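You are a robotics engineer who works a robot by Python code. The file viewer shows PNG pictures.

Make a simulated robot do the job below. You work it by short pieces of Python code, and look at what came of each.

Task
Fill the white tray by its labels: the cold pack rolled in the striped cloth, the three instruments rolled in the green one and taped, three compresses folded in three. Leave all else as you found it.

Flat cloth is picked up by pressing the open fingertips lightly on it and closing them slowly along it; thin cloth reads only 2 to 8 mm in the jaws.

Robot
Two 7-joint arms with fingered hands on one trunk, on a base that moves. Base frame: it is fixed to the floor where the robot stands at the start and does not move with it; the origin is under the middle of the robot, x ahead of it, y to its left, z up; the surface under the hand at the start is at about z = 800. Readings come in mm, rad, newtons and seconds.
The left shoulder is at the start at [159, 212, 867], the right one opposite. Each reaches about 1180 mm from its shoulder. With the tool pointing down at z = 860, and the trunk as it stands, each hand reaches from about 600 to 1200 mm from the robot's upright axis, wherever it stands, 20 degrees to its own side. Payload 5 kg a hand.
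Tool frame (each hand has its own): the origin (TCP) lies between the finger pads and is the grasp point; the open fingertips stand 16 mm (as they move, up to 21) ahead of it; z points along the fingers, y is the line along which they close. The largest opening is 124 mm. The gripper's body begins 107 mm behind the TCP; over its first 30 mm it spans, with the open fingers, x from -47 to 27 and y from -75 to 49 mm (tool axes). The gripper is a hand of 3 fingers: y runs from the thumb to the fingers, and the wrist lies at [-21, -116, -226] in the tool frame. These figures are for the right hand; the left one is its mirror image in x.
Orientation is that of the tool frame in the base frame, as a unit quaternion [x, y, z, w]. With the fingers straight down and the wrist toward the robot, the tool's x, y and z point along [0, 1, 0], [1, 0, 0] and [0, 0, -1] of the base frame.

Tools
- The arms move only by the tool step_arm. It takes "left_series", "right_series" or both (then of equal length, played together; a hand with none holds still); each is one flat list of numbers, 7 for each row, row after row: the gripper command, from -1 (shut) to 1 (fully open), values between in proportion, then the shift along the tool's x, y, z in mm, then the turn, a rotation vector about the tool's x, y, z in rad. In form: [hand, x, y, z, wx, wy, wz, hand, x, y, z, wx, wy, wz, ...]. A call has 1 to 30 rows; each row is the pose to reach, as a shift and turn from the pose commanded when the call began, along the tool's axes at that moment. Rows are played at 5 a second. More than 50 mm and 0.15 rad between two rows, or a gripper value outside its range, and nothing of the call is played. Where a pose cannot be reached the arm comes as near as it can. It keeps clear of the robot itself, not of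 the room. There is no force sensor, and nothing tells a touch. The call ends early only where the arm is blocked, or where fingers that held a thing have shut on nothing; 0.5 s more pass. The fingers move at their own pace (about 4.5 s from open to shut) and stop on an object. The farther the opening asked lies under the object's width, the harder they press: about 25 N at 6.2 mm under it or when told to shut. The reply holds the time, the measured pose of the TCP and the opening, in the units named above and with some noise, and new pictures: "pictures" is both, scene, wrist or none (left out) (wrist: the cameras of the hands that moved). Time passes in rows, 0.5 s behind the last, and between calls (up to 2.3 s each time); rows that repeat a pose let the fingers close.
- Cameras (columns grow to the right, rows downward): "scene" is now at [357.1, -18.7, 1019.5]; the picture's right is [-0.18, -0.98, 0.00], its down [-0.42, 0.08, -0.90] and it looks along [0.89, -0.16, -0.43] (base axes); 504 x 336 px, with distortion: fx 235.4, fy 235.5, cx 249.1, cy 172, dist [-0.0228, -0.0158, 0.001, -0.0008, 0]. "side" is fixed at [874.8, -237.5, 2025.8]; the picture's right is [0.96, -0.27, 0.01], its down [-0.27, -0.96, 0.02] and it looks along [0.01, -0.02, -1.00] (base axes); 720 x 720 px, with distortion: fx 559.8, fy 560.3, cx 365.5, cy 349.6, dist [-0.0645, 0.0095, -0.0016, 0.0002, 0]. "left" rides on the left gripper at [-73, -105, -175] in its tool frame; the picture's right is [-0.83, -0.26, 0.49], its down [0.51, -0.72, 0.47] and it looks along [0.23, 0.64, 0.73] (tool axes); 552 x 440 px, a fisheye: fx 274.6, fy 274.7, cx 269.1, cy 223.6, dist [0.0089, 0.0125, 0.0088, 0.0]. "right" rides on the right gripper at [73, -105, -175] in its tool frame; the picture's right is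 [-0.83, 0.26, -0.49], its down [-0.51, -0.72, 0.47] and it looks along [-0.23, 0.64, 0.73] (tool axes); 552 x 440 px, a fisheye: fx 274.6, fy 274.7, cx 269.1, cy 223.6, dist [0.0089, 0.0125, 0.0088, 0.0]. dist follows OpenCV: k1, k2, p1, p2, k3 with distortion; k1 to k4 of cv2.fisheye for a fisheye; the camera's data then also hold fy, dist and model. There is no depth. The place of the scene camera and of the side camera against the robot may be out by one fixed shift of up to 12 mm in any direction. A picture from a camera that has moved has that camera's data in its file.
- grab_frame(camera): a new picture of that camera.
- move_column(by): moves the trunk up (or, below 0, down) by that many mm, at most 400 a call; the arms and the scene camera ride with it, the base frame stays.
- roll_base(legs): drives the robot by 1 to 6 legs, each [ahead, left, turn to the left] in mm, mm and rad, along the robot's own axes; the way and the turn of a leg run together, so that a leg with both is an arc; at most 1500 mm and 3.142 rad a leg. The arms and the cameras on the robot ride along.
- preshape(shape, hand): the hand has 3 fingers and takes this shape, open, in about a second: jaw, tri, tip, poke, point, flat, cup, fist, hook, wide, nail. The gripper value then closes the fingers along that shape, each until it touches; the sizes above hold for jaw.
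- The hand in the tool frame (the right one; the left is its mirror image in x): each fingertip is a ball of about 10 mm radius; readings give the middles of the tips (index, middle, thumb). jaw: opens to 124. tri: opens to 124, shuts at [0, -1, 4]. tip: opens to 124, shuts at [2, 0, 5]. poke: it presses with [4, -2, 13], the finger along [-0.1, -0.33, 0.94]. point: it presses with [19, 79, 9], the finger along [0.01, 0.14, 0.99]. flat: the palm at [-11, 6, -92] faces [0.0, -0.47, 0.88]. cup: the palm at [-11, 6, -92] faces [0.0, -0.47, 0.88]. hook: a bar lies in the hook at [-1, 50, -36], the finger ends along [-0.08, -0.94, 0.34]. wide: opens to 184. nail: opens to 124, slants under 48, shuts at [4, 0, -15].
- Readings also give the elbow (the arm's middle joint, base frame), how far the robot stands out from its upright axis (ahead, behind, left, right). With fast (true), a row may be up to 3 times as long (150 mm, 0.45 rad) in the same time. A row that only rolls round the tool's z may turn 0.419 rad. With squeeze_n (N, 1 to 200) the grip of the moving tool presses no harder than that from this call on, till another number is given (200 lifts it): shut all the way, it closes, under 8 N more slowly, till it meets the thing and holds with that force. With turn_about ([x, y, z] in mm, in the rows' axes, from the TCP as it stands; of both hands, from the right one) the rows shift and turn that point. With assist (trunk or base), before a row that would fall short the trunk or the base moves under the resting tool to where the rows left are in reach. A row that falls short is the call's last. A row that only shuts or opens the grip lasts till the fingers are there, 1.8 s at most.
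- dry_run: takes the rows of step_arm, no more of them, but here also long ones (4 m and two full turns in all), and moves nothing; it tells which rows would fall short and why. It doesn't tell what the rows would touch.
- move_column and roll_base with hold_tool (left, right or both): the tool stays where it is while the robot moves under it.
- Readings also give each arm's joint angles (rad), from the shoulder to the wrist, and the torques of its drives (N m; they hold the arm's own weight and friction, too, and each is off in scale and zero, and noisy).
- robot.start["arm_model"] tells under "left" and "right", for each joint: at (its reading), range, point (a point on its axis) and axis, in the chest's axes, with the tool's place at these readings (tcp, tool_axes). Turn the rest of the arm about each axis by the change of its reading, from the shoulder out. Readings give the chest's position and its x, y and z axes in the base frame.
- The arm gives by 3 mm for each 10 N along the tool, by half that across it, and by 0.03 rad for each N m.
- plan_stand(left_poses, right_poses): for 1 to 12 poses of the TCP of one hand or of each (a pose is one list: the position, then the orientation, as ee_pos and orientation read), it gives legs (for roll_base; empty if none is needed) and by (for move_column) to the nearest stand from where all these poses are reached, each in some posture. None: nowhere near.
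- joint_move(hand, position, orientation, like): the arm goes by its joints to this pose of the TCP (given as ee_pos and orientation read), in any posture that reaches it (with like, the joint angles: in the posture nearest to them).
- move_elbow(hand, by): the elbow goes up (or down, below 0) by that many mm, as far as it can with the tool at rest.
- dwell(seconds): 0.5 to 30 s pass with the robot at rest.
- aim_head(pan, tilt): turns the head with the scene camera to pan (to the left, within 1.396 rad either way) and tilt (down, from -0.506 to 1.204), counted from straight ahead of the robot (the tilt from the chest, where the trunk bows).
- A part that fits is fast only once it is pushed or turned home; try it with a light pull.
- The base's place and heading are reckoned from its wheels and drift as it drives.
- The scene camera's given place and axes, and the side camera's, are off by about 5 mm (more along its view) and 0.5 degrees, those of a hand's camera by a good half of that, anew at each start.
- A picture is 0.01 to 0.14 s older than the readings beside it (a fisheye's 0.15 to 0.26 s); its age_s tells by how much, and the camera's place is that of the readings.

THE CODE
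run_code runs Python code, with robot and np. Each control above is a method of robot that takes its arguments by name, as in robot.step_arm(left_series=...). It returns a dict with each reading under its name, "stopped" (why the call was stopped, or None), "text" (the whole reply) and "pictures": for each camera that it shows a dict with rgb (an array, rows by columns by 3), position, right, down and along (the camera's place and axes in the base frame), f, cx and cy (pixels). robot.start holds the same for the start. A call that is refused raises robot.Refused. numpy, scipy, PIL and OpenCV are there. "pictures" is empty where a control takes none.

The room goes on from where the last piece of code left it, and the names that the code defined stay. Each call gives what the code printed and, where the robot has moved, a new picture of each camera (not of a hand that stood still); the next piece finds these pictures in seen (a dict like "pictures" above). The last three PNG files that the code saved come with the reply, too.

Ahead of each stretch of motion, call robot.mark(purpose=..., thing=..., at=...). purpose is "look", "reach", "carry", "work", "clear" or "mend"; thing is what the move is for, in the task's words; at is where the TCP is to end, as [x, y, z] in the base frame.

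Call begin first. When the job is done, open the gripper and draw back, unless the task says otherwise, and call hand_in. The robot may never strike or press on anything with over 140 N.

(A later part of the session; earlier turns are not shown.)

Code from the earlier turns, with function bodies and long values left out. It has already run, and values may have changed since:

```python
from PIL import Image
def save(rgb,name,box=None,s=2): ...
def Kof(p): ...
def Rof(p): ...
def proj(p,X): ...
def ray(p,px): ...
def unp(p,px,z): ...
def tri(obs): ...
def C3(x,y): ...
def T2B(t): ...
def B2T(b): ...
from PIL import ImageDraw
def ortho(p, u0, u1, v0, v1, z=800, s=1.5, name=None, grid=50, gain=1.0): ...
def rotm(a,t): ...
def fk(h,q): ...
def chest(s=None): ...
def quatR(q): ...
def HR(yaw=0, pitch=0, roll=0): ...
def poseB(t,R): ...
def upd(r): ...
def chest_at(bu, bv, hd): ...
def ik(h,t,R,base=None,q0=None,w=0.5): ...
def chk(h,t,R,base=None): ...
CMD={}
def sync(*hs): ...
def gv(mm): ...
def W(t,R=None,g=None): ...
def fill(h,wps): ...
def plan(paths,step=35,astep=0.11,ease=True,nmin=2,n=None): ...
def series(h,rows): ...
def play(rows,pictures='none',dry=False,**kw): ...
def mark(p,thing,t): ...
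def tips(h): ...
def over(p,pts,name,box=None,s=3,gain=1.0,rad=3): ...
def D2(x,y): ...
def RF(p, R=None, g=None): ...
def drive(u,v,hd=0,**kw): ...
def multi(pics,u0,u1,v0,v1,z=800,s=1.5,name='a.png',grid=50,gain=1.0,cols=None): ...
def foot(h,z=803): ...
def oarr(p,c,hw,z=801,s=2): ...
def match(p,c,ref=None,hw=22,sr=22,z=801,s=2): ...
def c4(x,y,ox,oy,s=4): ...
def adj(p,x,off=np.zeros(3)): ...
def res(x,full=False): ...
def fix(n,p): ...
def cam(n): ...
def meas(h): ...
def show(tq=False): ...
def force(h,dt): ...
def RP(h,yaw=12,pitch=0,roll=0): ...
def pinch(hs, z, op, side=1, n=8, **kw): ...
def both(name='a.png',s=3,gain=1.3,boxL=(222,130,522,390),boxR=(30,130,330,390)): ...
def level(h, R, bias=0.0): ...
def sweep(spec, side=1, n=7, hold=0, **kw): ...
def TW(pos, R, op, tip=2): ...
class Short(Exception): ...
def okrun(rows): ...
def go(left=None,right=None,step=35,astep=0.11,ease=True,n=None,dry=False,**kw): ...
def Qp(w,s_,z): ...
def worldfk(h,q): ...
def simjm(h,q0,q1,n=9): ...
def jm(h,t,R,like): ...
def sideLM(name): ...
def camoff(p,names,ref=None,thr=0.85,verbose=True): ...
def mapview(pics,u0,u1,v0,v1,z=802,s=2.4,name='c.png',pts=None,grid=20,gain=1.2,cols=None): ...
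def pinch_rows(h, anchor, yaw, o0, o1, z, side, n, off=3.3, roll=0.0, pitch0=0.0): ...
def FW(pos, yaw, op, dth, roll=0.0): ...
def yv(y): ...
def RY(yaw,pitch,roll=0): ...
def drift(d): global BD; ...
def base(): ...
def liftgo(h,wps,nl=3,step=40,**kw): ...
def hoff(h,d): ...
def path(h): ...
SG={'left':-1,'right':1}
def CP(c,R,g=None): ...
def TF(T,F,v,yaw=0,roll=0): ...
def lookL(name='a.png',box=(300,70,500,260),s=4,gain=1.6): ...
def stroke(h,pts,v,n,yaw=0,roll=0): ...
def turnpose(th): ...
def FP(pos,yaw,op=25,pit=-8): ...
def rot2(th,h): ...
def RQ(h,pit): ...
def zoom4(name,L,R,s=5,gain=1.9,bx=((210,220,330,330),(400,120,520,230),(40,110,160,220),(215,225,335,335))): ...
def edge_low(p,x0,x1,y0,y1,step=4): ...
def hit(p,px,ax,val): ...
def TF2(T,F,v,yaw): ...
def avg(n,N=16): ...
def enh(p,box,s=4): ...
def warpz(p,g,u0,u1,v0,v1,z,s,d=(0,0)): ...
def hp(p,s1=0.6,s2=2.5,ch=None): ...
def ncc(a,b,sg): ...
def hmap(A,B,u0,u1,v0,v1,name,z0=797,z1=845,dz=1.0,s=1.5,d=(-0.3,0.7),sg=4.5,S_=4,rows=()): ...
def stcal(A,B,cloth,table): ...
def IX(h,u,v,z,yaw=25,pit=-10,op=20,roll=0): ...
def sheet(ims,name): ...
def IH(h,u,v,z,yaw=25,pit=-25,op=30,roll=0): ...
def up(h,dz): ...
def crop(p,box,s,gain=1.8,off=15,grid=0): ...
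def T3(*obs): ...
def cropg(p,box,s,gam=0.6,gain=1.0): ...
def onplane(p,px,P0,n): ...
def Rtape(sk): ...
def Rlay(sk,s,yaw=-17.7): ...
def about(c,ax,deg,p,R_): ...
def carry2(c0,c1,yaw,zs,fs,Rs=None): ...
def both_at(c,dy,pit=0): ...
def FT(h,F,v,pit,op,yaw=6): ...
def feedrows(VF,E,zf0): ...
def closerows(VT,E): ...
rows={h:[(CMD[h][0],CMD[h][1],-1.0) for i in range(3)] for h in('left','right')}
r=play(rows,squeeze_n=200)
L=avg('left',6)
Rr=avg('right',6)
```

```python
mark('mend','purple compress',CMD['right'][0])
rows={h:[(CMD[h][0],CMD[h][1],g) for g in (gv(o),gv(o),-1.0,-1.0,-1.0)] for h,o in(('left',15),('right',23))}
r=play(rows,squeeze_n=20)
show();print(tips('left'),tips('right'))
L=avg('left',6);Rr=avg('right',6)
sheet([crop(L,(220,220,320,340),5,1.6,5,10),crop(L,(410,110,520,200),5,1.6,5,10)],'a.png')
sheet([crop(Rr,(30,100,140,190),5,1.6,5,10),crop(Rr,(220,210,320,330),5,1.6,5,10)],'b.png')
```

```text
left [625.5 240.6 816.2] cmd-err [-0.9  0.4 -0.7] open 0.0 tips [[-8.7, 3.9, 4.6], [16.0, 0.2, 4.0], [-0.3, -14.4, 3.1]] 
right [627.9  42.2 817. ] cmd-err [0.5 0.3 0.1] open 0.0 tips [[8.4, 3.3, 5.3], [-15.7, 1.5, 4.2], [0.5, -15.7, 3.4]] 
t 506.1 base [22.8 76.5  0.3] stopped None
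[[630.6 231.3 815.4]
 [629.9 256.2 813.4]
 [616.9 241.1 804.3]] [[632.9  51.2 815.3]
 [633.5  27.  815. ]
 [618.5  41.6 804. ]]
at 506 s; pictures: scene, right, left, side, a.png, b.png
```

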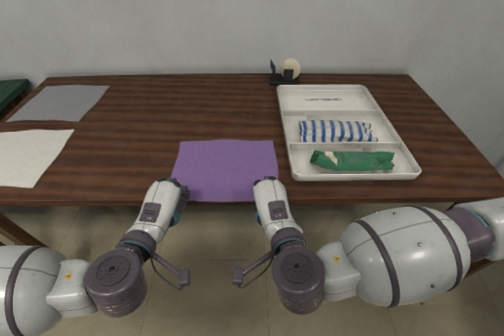

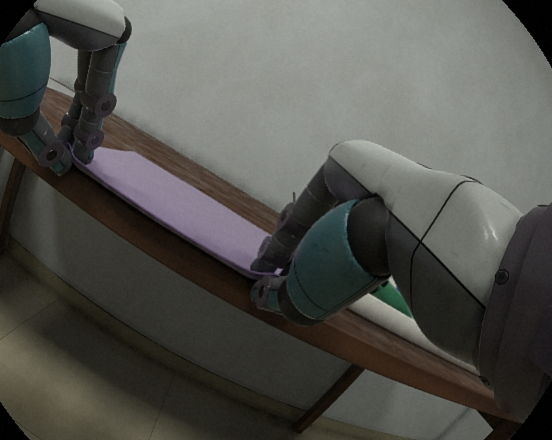

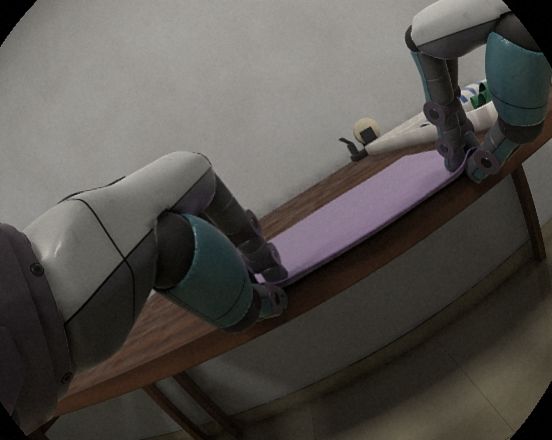

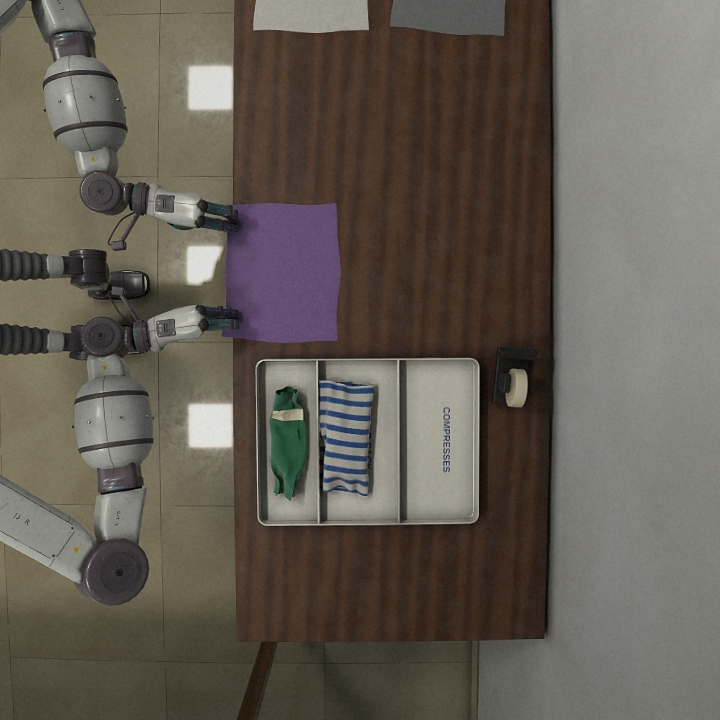

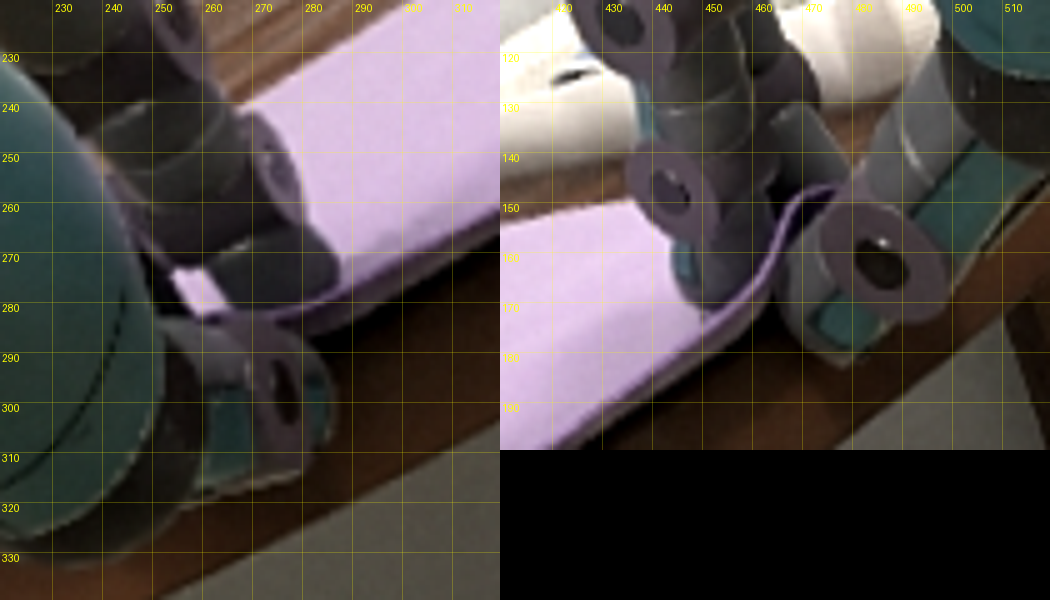

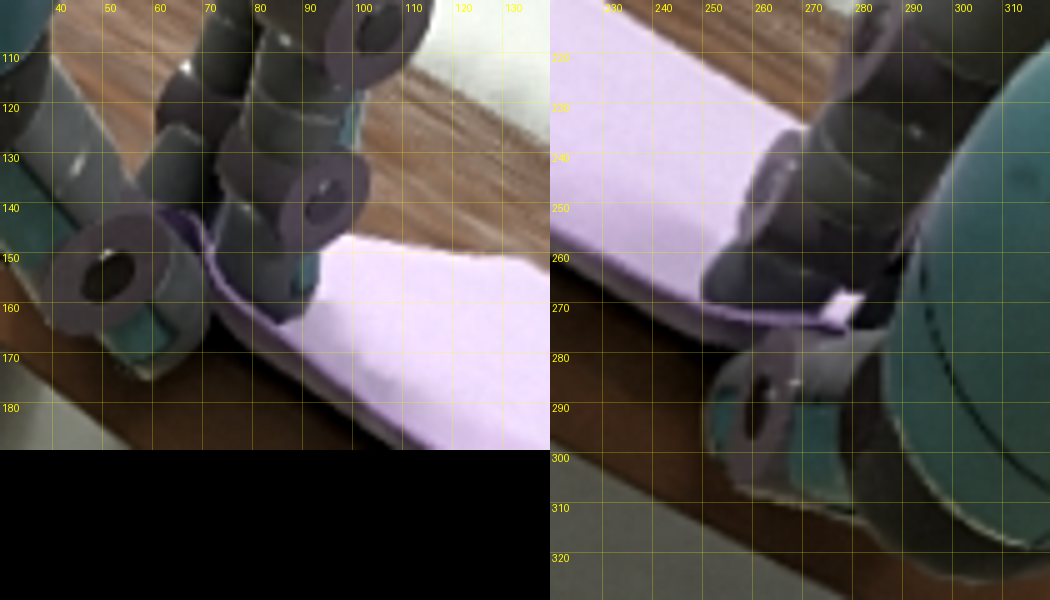

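```python
class Strip:
    def __init__(s,L=240,Lg=11,N=60,th=3.5,mu=0.6,floor=lambda u:0*u):
        s.N=N;s.ds=L/N;s.B=Lg**3;s.th=th;s.mu=mu;s.t=np.zeros(N);s.floor=floor;s.k=60.;s.X0=None
        D=np.eye(N)-np.eye(N,k=-1);s.D=D;s.Hb=s.B/s.ds*D.T@D;s.low=np.tril(np.ones((N,N)))
        s.I,s.J=np.triu_indices(N,3);s.fn=np.zeros(N);s.pf=None
    def X(s,t,P): return P+np.cumsum(s.ds*np.c_[np.sin(t),-np.cos(t)],0)
    def E(s,t,P,a,H=False):
        N=s.N;X=s.X(t,P);d=s.D@t;d[0]-=a;kb=np.full(N,s.B/s.ds);kb[0]*=s.clamp
        e=.5*kb@d**2+s.ds*X[:,1].sum();g=np.zeros((N,2));g[:,1]=s.ds;Hx=np.zeros((N,2,N,2)) if H else None;ar=np.arange(N)
        pen=np.maximum(0,s.floor(X[:,0])+s.th/2-X[:,1]);e+=.5*s.k*pen@pen;g[:,1]-=s.k*pen
        if H: Hx[ar,1,ar,1]+=s.k*(pen>0)
        dv=X[s.I]-X[s.J];dd=np.linalg.norm(dv,axis=1);d0=np.hypot(s.th,s.ds/2)+.3;m=dd<d0;I=s.I[m];J=s.J[m];n=dv[m]/dd[m,None];p=d0-dd[m]
        e+=.5*s.k*p@p;np.add.at(g,I,-s.k*p[:,None]*n);np.add.at(g,J,s.k*p[:,None]*n)
        if H:
            for i,j,nn in zip(I,J,n):
                M=s.k*np.outer(nn,nn);Hx[i,:,i]+=M;Hx[j,:,j]+=M;Hx[i,:,j]-=M;Hx[j,:,i]-=M
        if s.X0 is not None:
            du=X[:,0]-s.X0[:,0];q=np.sqrt(du**2+.03**2);e+=s.mu*s.fn@q;g[:,0]+=s.mu*s.fn*du/q
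            if H: Hx[ar,0,ar,0]+=s.mu*s.fn/q
            if s.pf is not None and len(s.pf[0]):
                A,Bb,f=s.pf;r=du[A]-du[Bb];q=np.sqrt(r*r+.03**2);e+=s.mu*f@q;np.add.at(g[:,0],A,s.mu*f*r/q);np.add.at(g[:,0],Bb,-s.mu*f*r/q)
                if H:
                    for i,j,w in zip(A,Bb,s.mu*f/q): Hx[i,0,i,0]+=w;Hx[j,0,j,0]+=w;Hx[i,0,j,0]-=w;Hx[j,0,i,0]-=w
            dx=X-s.X0;e+=.5*.02*(dx**2).sum();g+=.02*dx
            if H: Hx[ar,0,ar,0]+=.02;Hx[ar,1,ar,1]+=.02
        if not H: return e
        Jm=(s.low[:,None,:]*(s.ds*np.array([np.cos(t),np.sin(t)]))[None]).reshape(2*N,N)
        gs=np.cumsum(g[::-1],0)[::-1];so=s.ds*(-np.sin(t)*gs[:,0]+np.cos(t)*gs[:,1])
        return e,s.D.T@(kb*d)+Jm.T@g.ravel(),s.D.T@(kb[:,None]*s.D)+Jm.T@Hx.reshape(2*N,2*N)@Jm+np.diag(np.maximum(so,0)),(s.k*pen,(I,J,s.k*p))
    clamp=0.5
    def step(s,P,a):
        P=np.array(P,float)
        for o in range(2):
            for it in range(25):
                e,g,H,c=s.E(s.t,P,a,True);dt=-np.linalg.solve(H+1e-6*np.eye(s.N),g)
                mv=np.abs(s.X(s.t+dt,P)-s.X(s.t,P)).max();al=min(1,1.5/max(mv,1e-9))
                while al>1e-4 and s.E(s.t+al*dt,P,a)>e: al/=2
                s.t=s.t+al*dt
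                if mv<0.01: break
            c=s.E(s.t,P,a,True)[3];s.fn=c[0];s.pf=c[1]
        s.X0=s.X(s.t,P);s.P=P;return s.X0
def simpath(wp,pit=25,draw=None,dstep=1.5,**kw):
    S_=Strip(**kw);out=[];wp=np.array(wp,float)
    for i in range(3): S_.step(wp[0,:2],np.radians(pit if wp.shape[1]<3 else wp[0,2]))
    for a,b in zip(wp[:-1],wp[1:]):
        n=int(np.ceil(np.linalg.norm((b-a)[:2])/dstep))
        for k in range(1,n+1):
            p=a+(b-a)*k/n;S_.step(p[:2],np.radians(pit if len(p)<3 else p[2]))
        out.append(np.vstack([S_.P,S_.X0]))
    return out
def drawsim(outs,name,s=3):
    O=Image.new('RGB',(int(190*s)*len(outs),int(260*s)),'white');D=ImageDraw.Draw(O)
    for k,out in enumerate(outs):
        f=lambda p:((p[0]+95+190*k)*s,(250-p[1])*s)
        D.line([f((-90,0)),f((90,0))],fill='black')
        for u in range(-80,81,20): D.line([f((u,0)),f((u,-3))],fill='black');D.text(f((u-3,-4)),str(u),fill='black')
        for i,X in enumerate(out): D.line([f(p) for p in X],fill=(255,0,0) if i==len(out)-1 else (100+20*i%150,150,220),width=2)
    O.save(name)
def thirds(X,tail=12):
    du=np.diff(X[:,0]);ds=np.linalg.norm(np.diff(X,axis=0),axis=1);sg=np.sign(du);i=np.where(sg[1:]!=sg[:-1])[0]+1
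    ss=np.r_[0,np.cumsum(ds)];return 'ends u',np.round(X[[0,*i,-1],0]).tolist(),'len',np.round(np.diff(np.r_[-tail,ss[i],ss[-1]])).tolist(),'top',round(X[:,1].max())
import time;t0=time.time()
wp=[(50,250),(40,240),(20,222),(-10,196),(-38,168),(-40,160),(-25,140),(0,118),(30,92),(38,82),(25,62),(0,40),(-28,22)]
o=simpath(wp,pit=25);print(time.time()-t0,thirds(o[-1]));drawsim([o],'a.png')
```

```text
1.0192930698394775 ('ends u', [-28.0, 29.0, -46.0, 44.0], 'len', [76.0, 84.0, 92.0], 'top', 22)
at 506 s; pictures: a.png
```

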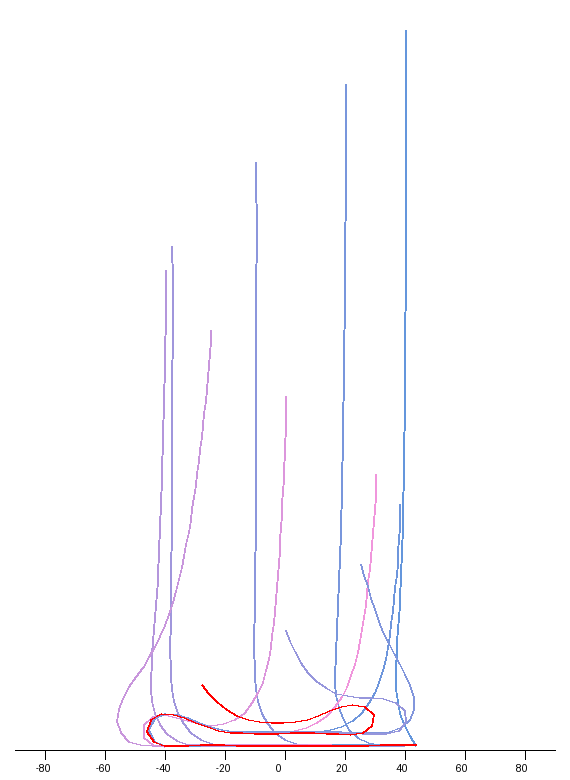

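```python
def zpath(x,L=240):
    u0,uA,zA,uB,zB,uE=x
    return [(u0+10,L+12),(u0,L+2),(uA+6,zA+10),(uA,zA),(uA+6,zA-9),(uB-6,zB+9),(uB,zB),(uB-7,zB-11),(uE+22,33),(uE,21)]
def ev(x,Lg,dz=0,mu=.6,L=240):
    o=simpath(np.array(zpath(x,L))+np.c_[np.zeros(10),np.r_[[dz]*8,dz/2,0]],pit=30,Lg=Lg,mu=mu,L=L,dstep=2);return o
outs=[]
for x in [(36,-36,172,44,84,-28),(36,-38,174,46,84,-28),(36,-34,170,44,80,-28)]:
    for Lg in (8,11,15):
        o=ev(x,Lg);print(x,Lg,thirds(o[-1]))
        if x[1]==-36: outs.append(o)
drawsim(outs,'a.png',2.2)
```

```text
(36, -36, 172, 44, 84, -28) 8 ('ends u', [-28.0, 38.0, -43.0, 38.0], 'len', [84.0, 84.0, 84.0], 'top', 21)
(36, -36, 172, 44, 84, -28) 11 ('ends u', [-28.0, 37.0, -42.0, 38.0], 'len', [84.0, 84.0, 84.0], 'top', 21)
(36, -36, 172, 44, 84, -28) 15 ('ends u', [-28.0, 36.0, -40.0, 39.0], 'len', [84.0, 84.0, 84.0], 'top', 21)
(36, -38, 174, 46, 84, -28) 8 ('ends u', [-28.0, 38.0, -43.0, 38.0], 'len', [84.0, 84.0, 84.0], 'top', 21)
(36, -38, 174, 46, 84, -28) 11 ('ends u', [-28.0, 37.0, -42.0, 38.0], 'len', [84.0, 84.0, 84.0], 'top', 21)
(36, -38, 174, 46, 84, -28) 15 ('ends u', [-28.0, 36.0, -40.0, 39.0], 'len', [84.0, 84.0, 84.0], 'top', 21)
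(36, -34, 170, 44, 80, -28) 8 ('ends u', [-28.0, 38.0, -43.0, 38.0], 'len', [84.0, 84.0, 84.0], 'top', 21)
(36, -34, 170, 44, 80, -28) 11 ('ends u', [-28.0, 37.0, -42.0, 38.0], 'len', [84.0, 84.0, 84.0], 'top', 21)
(36, -34, 170, 44, 80, -28) 15 ('ends u', [-28.0, 34.0, -42.0, 39.0], 'len', [84.0, 84.0, 84.0], 'top', 21)
at 506 s; pictures: a.png
```

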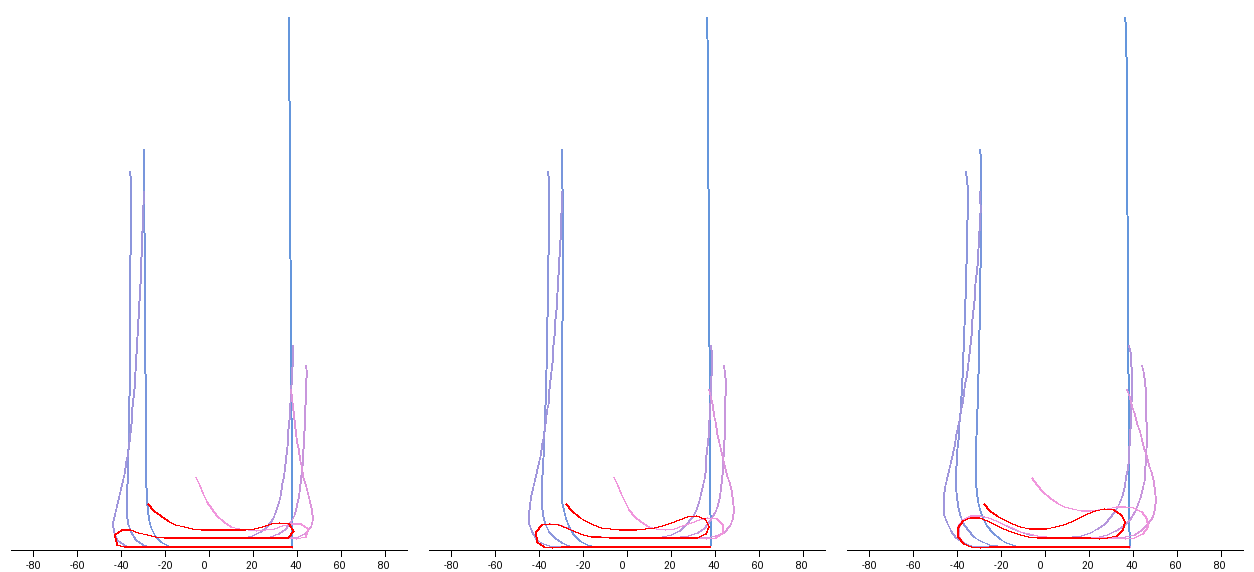

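```python
def PC(c,R): return W(np.array(c,float)-R@np.array([0,-6.3,3.9]),R,-1.0)
def pc(h):
    p,R=meas(h);return p+R@np.array([0,-6.3,3.9])
print(pc('left'),pc('right'))
def two(seq,half):
    # seq of (u,vc,z,pitch)
    return {h:[PC([u,vc-SG[h]*half,z],HR(6*SG[h],p)) for u,vc,z,p in seq] for h in('left','right')}
UC=1080;VC=-229
seq=[(640,141.3,845,42),(720,141.3,925,39),(840,141,1045,34),(900,100,1100,32),(1020,-70,1115,30),(1115,-210,1105,30),(UC+46,VC,1072,30)]
P=two(seq,100.7)
print(go(left=P['left'],right=P['right'],step=30,dry=True))
P2=two([(UC+u,VC,803+z,30) for u,z in zpath((36,-36,172,44,84,-28))],100.7)
print(go(left=P['left']+P2['left'],right=P['right']+P2['right'],step=30,dry=True))
```

```text
[623.5 240.8 809.1] [625.8  41.9 809.9]
dry 30 every row is in reach
True
dry 41 every row is in reach
True
at 506 s; pictures: scene, side
```

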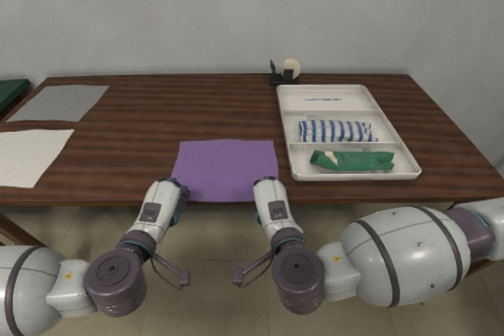

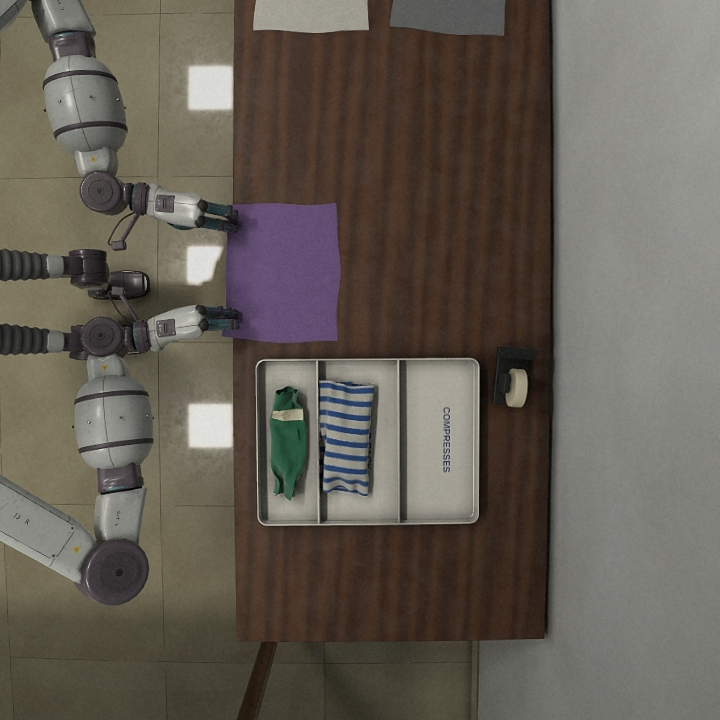

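```python
mark('carry','purple compress',P['right'][3][0])
r=go(left=P['left'][:4],right=P['right'][:4],step=28)
show()
```

```text
left [ 904.5  201.4 1105.6] cmd-err [ 1.3  1.1 -1. ] open 0.0 tips [[-8.7, 3.9, 4.6], [14.9, -0.3, 4.0], [-0.5, -11.1, 3.0]] 
right [ 905.     0.2 1105.6] cmd-err [ 1.7  0.5 -1. ] open 0.0 tips [[10.3, 1.6, 4.8], [-14.3, -0.3, 3.9], [0.5, -12.9, 2.4]] 
t 510.7 base [22.8 76.5  0.3] stopped None
at 511 s; pictures: scene, right, left, side
```

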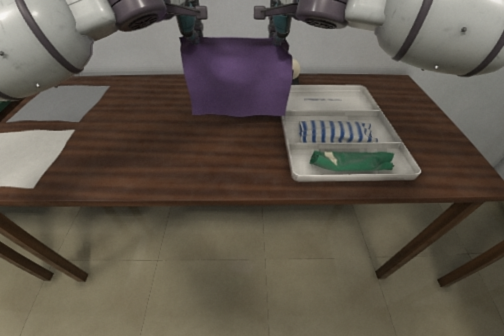

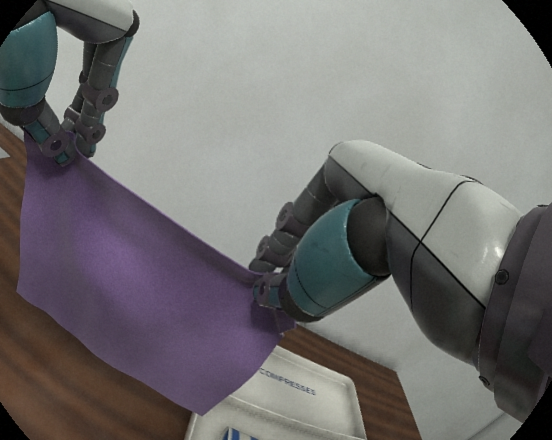

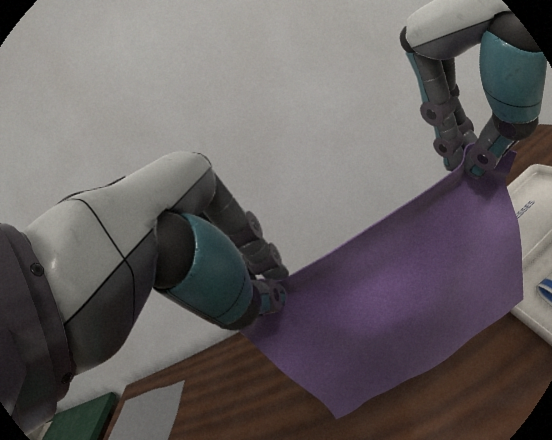

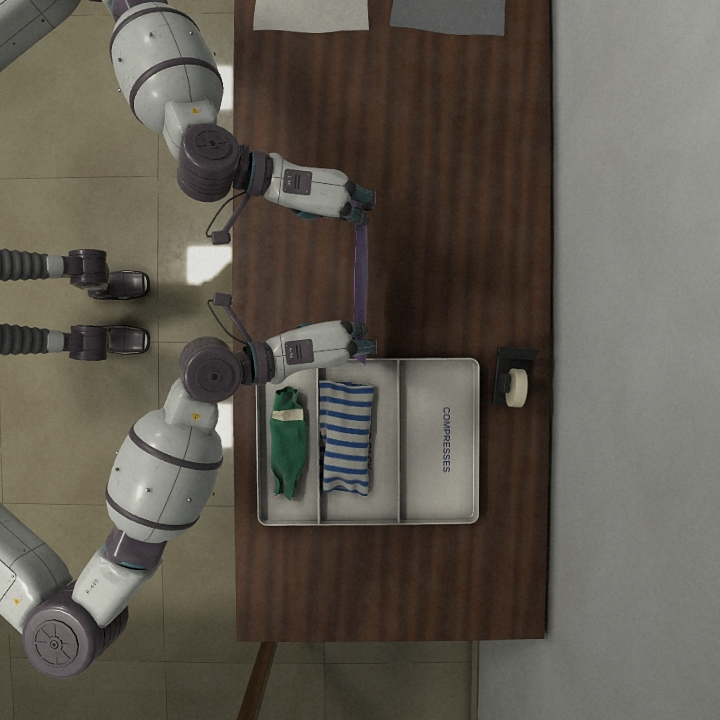

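```python
L=cam('left');Rr=cam('right');C=cam('scene')
print(T3((L,(338,418)),(Rr,(17,291))),T3((L,(522,301)),(Rr,(203,415))))
print(pc('left'),pc('right'))
mark('carry','purple compress',P['right'][-1][0])
r=go(left=P['left'][4:],right=P['right'][4:],step=24)
show()
```

```text
(array([918. , 252.2, 861.2]), [[-0.5, -1.1], [-0.8, 0.9]]) (array([934. , -63.2, 823.1]), [[-0.7, -0.9], [-0.5, 1.0]])
[ 901.3  201.8 1099. ] [ 901.7   -0.1 1099. ]
left [1130.6 -127.1 1078.8] cmd-err [1.1 1.5 0.3] open 0.0 tips [[-9.3, 4.6, 4.3], [14.9, -0.3, 4.0], [0.4, -10.4, 3.3]] 
right [1130.7 -329.4 1077.4] cmd-err [ 1.3 -0.  -1.1] open 0.0 tips [[8.6, 2.6, 4.9], [-17.0, 0.0, 4.2], [-1.2, -12.9, 3.7]] 
t 516.4 base [22.8 76.6  0.3] stopped None
at 517 s; pictures: scene, right, left, side
```

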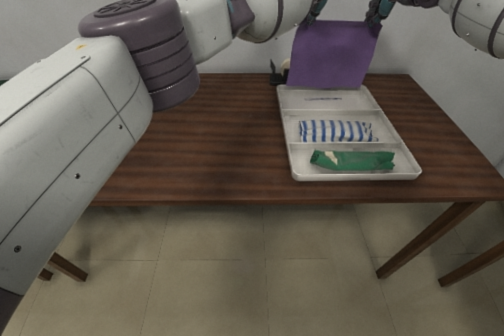

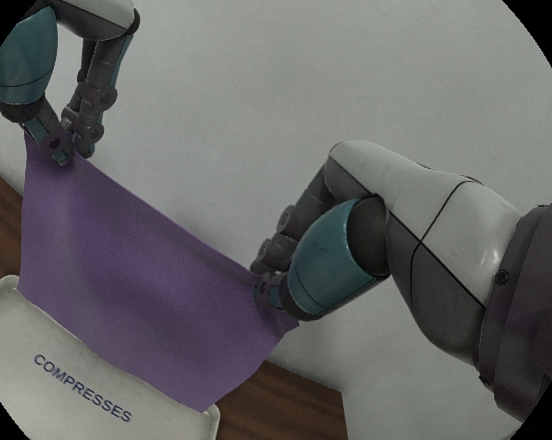

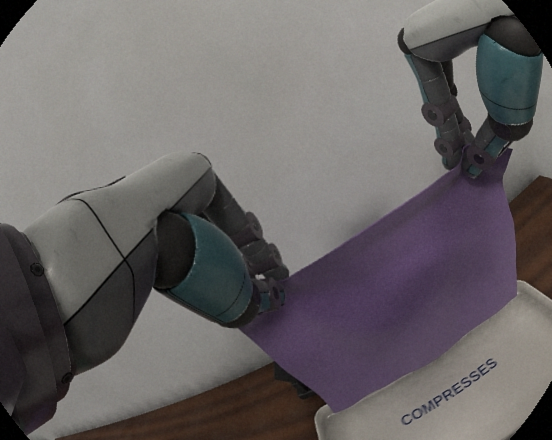

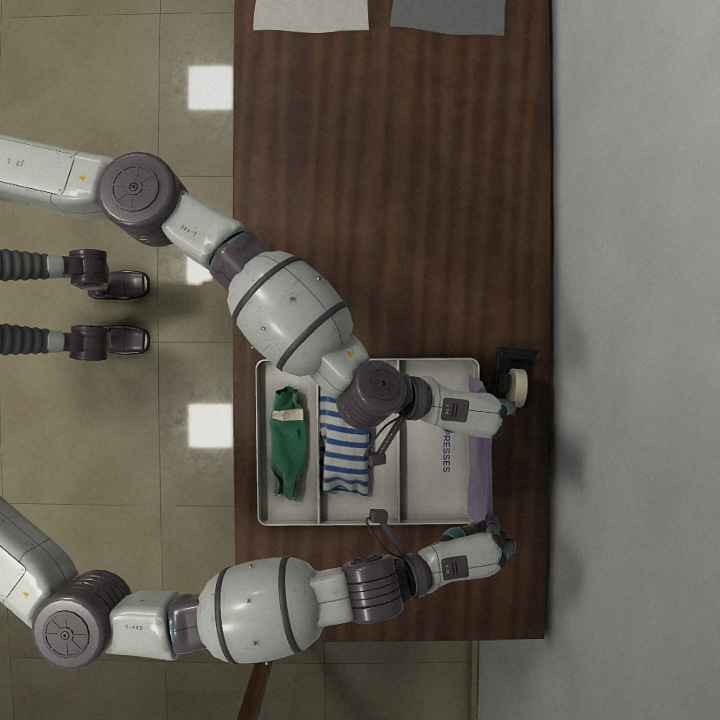

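```python
L=avg('left',6);Rr=avg('right',6);C=avg('scene',6);S=avg('side',4)
sheet([crop(L,(290,260,552,440),4,1.8,5,10)],'a.png')
sheet([crop(Rr,(0,260,260,440),4,1.8,5,10)],'b.png')
sheet([crop(C,(270,10,400,130),5,1.5,5,10),crop(S,(440,350,540,540),4,1.5,5,10)],'c.png')
```

```text
at 517 s; pictures: a.png, b.png, c.png
```

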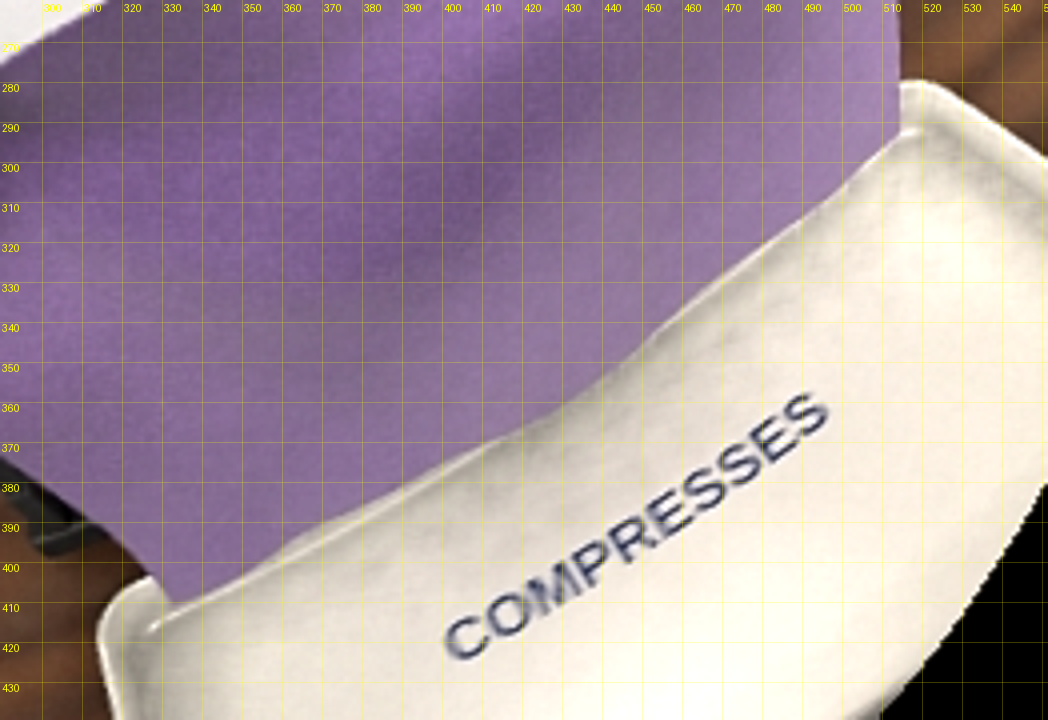

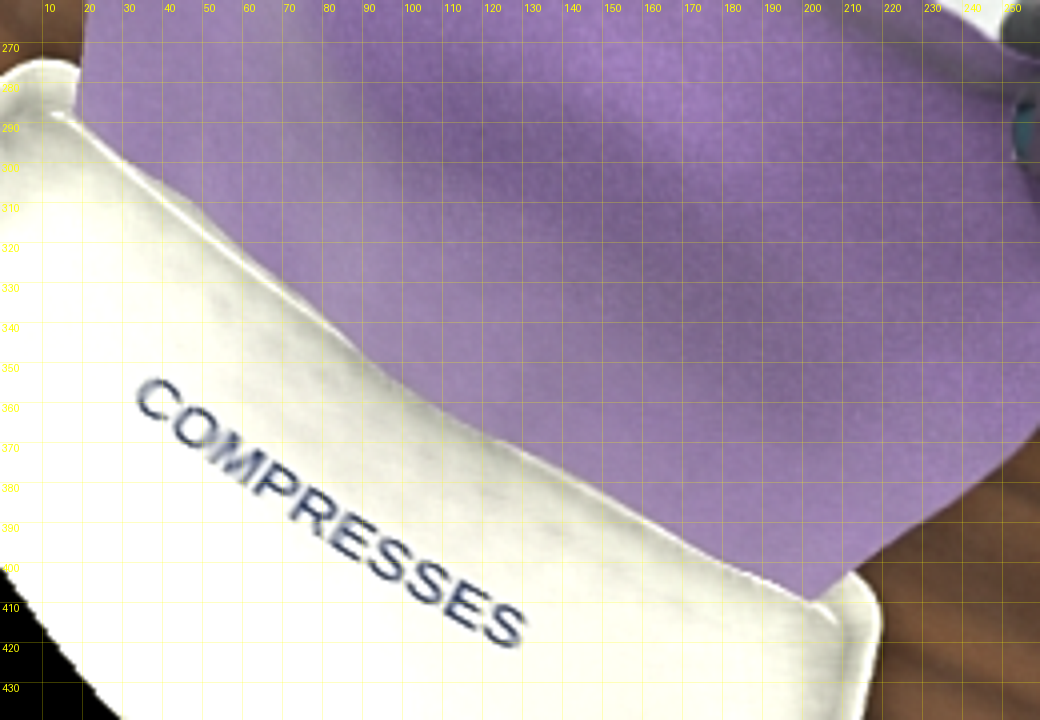

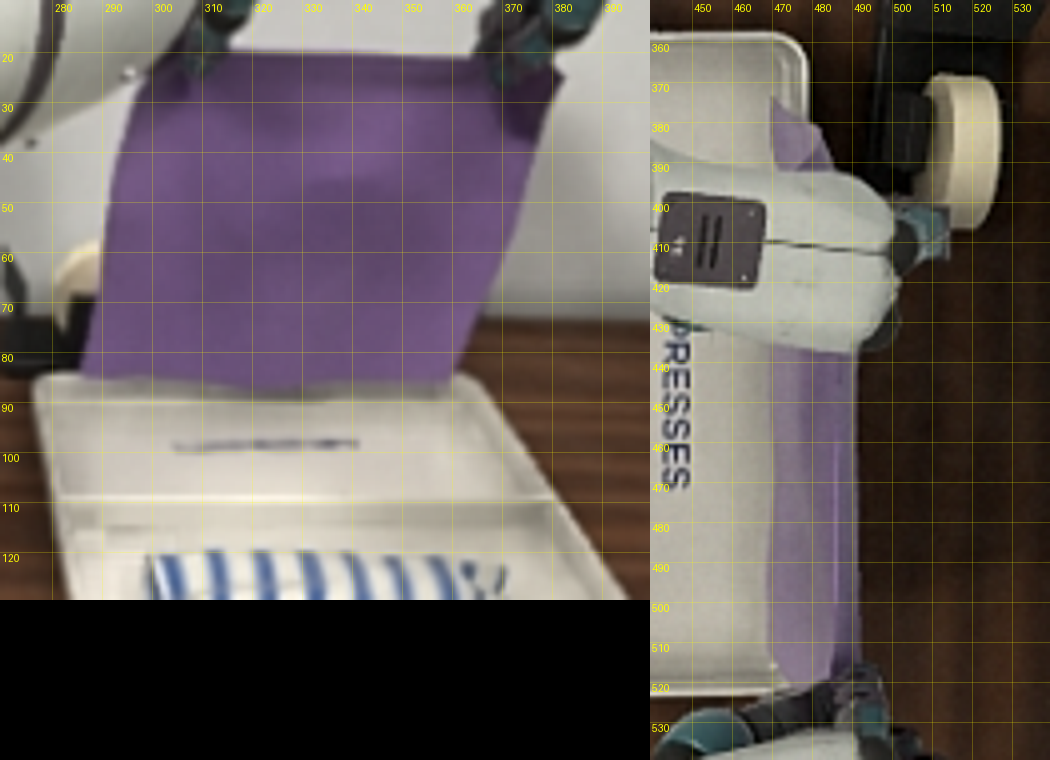

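```python
print('left corner',T3((L,(332.7,410.3)),(Rr,(18.3,287.5))),T3((C,(285.5,85)),(S,(469.5,373.5))))
print('right corner',T3((L,(514.5,293)),(Rr,(201.5,409.7))),T3((C,(359.5,85)),(S,(468.5,512))))
print('tray far rim corners',T3((L,(320,406)),(Rr,(2,277))),T3((L,(528,283)),(Rr,(216,406))))
print(pc('left'),pc('right'))
mapview([L,Rr,S],960,1200,-440,-20,z=803,s=1.3,name='a.png',cols=2)
```

```text
left corner (array([1153.1,  -68.4,  819.1]), [[0.6, 1.3], [0.9, -1.2]]) (array([1143.6,  -81.9,  837.4]), [[-0.4, -0.0], [-0.1, 0.7]])
right corner (array([1156.9, -387.8,  805.7]), [[0.9, 1.0], [0.5, -1.2]]) (array([1144. , -381.1,  839. ]), [[0.2, -0.0], [0.1, -0.3]])
tray far rim corners (array([1115.5,  -80.9,  891.3]), [[4.8, 6.3], [3.8, -7.2]]) (array([1134.7, -388.1,  855.1]), [[-2.1, -3.6], [-2.3, 3.5]])
[1127.1 -126.8 1072.3] [1127.3 -329.8 1070.9]
at 517 s; pictures: a.png
```

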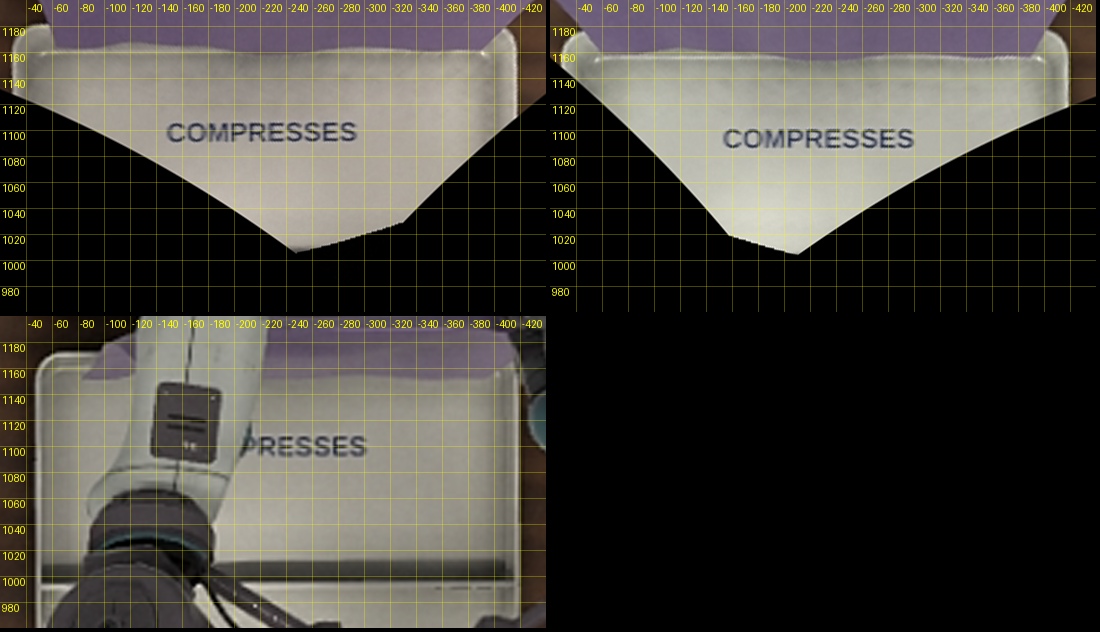

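```python
def sim2(wp,Lg=11,L=238,ex=18,mu=.6,**kw):
    wp=np.array(wp,float);a=np.radians(wp[:,2]);w=wp.copy();w[:,0]+=ex*np.sin(a);w[:,1]-=ex*np.cos(a)
    o=simpath(w,Lg=Lg,L=L-ex,N=55,mu=mu,dstep=2,**kw);return [np.vstack([p[:2],X]) for p,X in zip(wp[1:],o)]
ZZ=[(50,268,30),(36,250,30),(25,238,30),(-40,180,30),(-46,170,30),(-40,161,30),(28,93,30),(34,84,30),(28,73,31),(-8,40,34),(-25,28,36)]
outs=[]
for Lg in(8,11,15):
    o=sim2(ZZ,Lg);print(Lg,thirds(o[-1],14),np.round(o[-1][-1]));outs.append(o)
for dz in(-6,6):
    w=np.array(ZZ,float);w[:-1,1]+=dz;o=sim2(w);print(dz,thirds(o[-1],14))
drawsim(outs,'a.png',2.2)
```

```text
8 ('ends u', [-25.0, 38.0, -43.0, 36.0], 'len', [88.0, 84.0, 80.0], 'top', 28) [36.  2.]
11 ('ends u', [-25.0, 37.0, -41.0, 36.0], 'len', [88.0, 84.0, 80.0], 'top', 28) [36.  2.]
15 ('ends u', [-25.0, 35.0, -40.0, 37.0], 'len', [88.0, 84.0, 80.0], 'top', 28) [37.  2.]
-6 ('ends u', [-25.0, 34.0, -41.0, 41.0], 'len', [84.0, 84.0, 84.0], 'top', 28)
6 ('ends u', [-25.0, 41.0, -41.0, 29.0], 'len', [92.0, 88.0, 72.0], 'top', 28)
at 517 s; pictures: a.png
```

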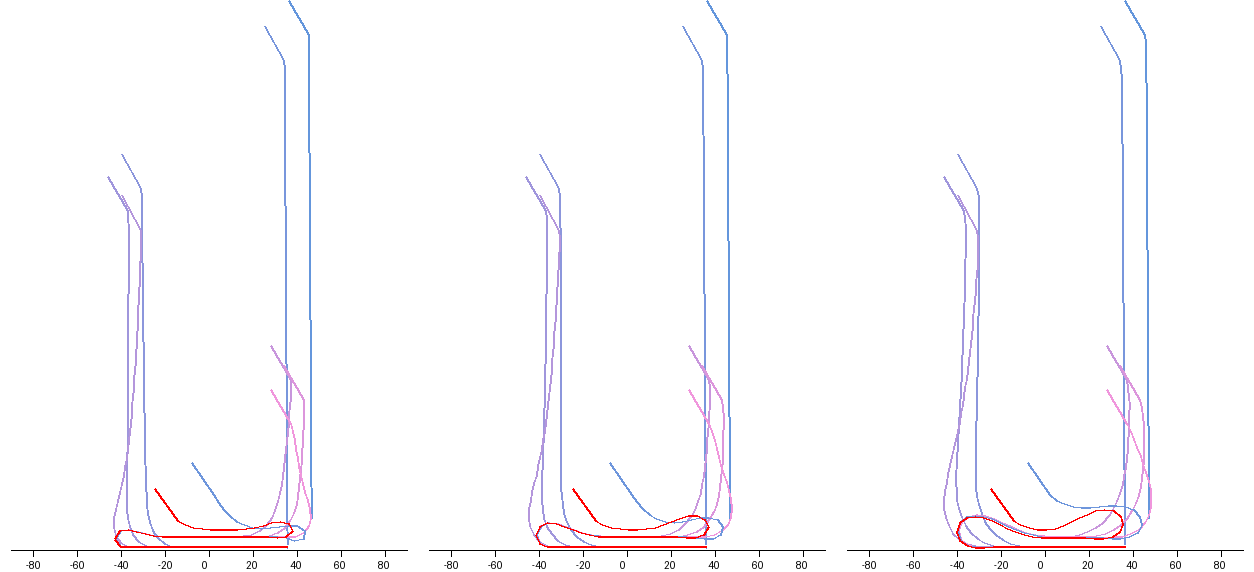

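```python
UC=1077;VC=-228
Z=np.array(ZZ,float);Z[1:-1,1]-=4
PZ=two([(UC+u,VC,803+z,p) for u,z,p in Z[1:]],100.7)
mark('work','fold the purple compress in three',PZ['right'][6][0])
r=go(left=PZ['left'][:7],right=PZ['right'][:7],step=11)
show();print(pc('left'),pc('right'))
L=avg('left',4);Rr=avg('right',4);C=avg('scene',6);S=avg('side',4)
sheet([crop(C,(260,40,400,140),4,1.5,5,0),crop(S,(380,340,540,540),3,1.5,5,0)],'c.png')
```

```text
left [1115.9 -126.9  889. ] cmd-err [ 1.4  0.7 -0.5] open 0.0 tips [[-8.4, 4.1, 4.6], [15.7, -0.3, 4.1], [0.6, -10.8, 3.1]] 
right [1115.7 -328.2  888.5] cmd-err [ 1.2  0.1 -1. ] open 0.0 tips [[7.7, 0.8, 3.8], [-17.0, 0.0, 4.2], [-1.9, -14.4, 4.0]] 
t 522.6 base [22.9 76.5  0.3] stopped None
[1112.4 -126.6  882.5] [1112.2 -328.6  882. ]
at 523 s; pictures: scene, right, left, side, c.png
```

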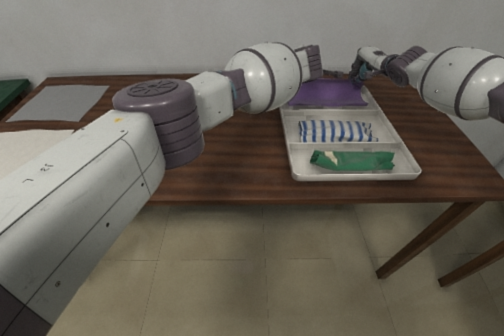

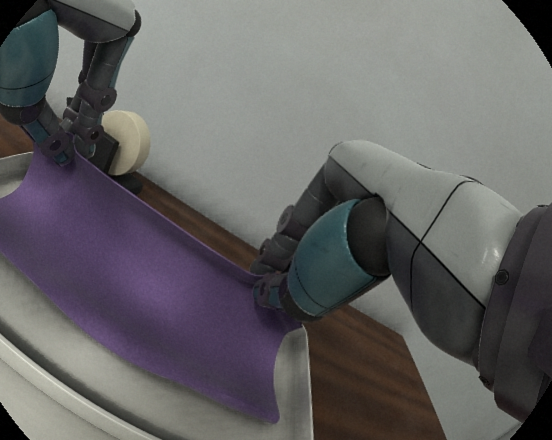

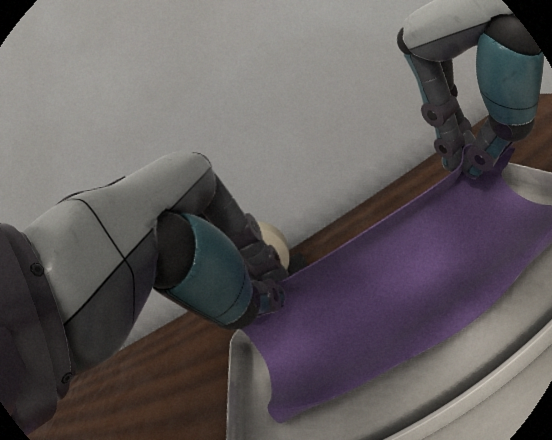

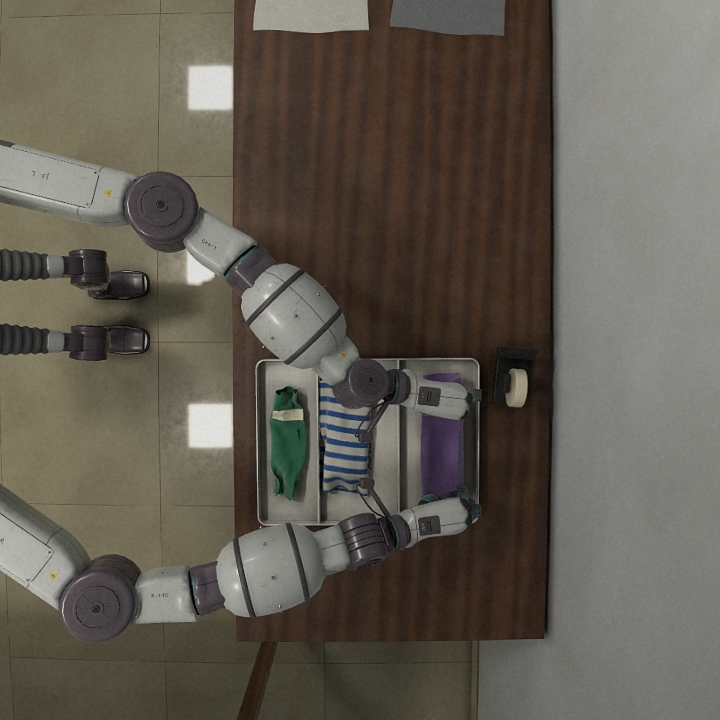

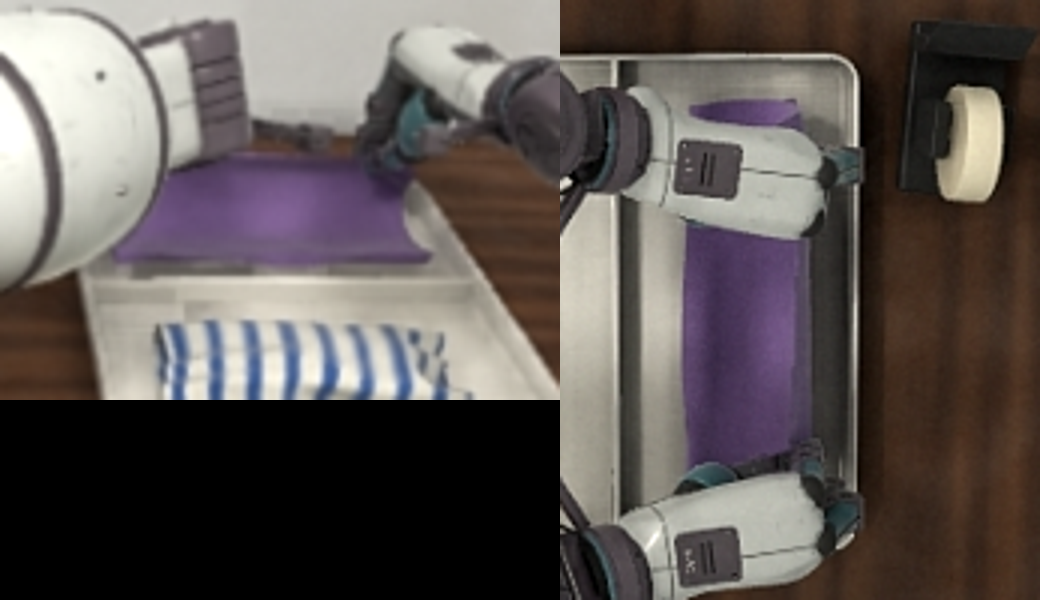

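```python
mapview([L,Rr,S],980,1180,-420,-40,z=809,s=1.5,name='a.png',cols=2)
sheet([crop(S,(410,360,480,400),10,1.8,5,10)],'b.png')
print(onplane(S,(459,373),805), onplane(S,(424,375),809))
```

```text
Traceback (most recent call last):
  File "code224", line 3, in <module>
    print(onplane(S,(459,373),805), onplane(S,(424,375),809))
          ~~~~~~~^^^^^^^^^^^^^^^^^
TypeError: onplane() missing 1 required positional argument: 'n'
at 523 s; pictures: a.png, b.png
```

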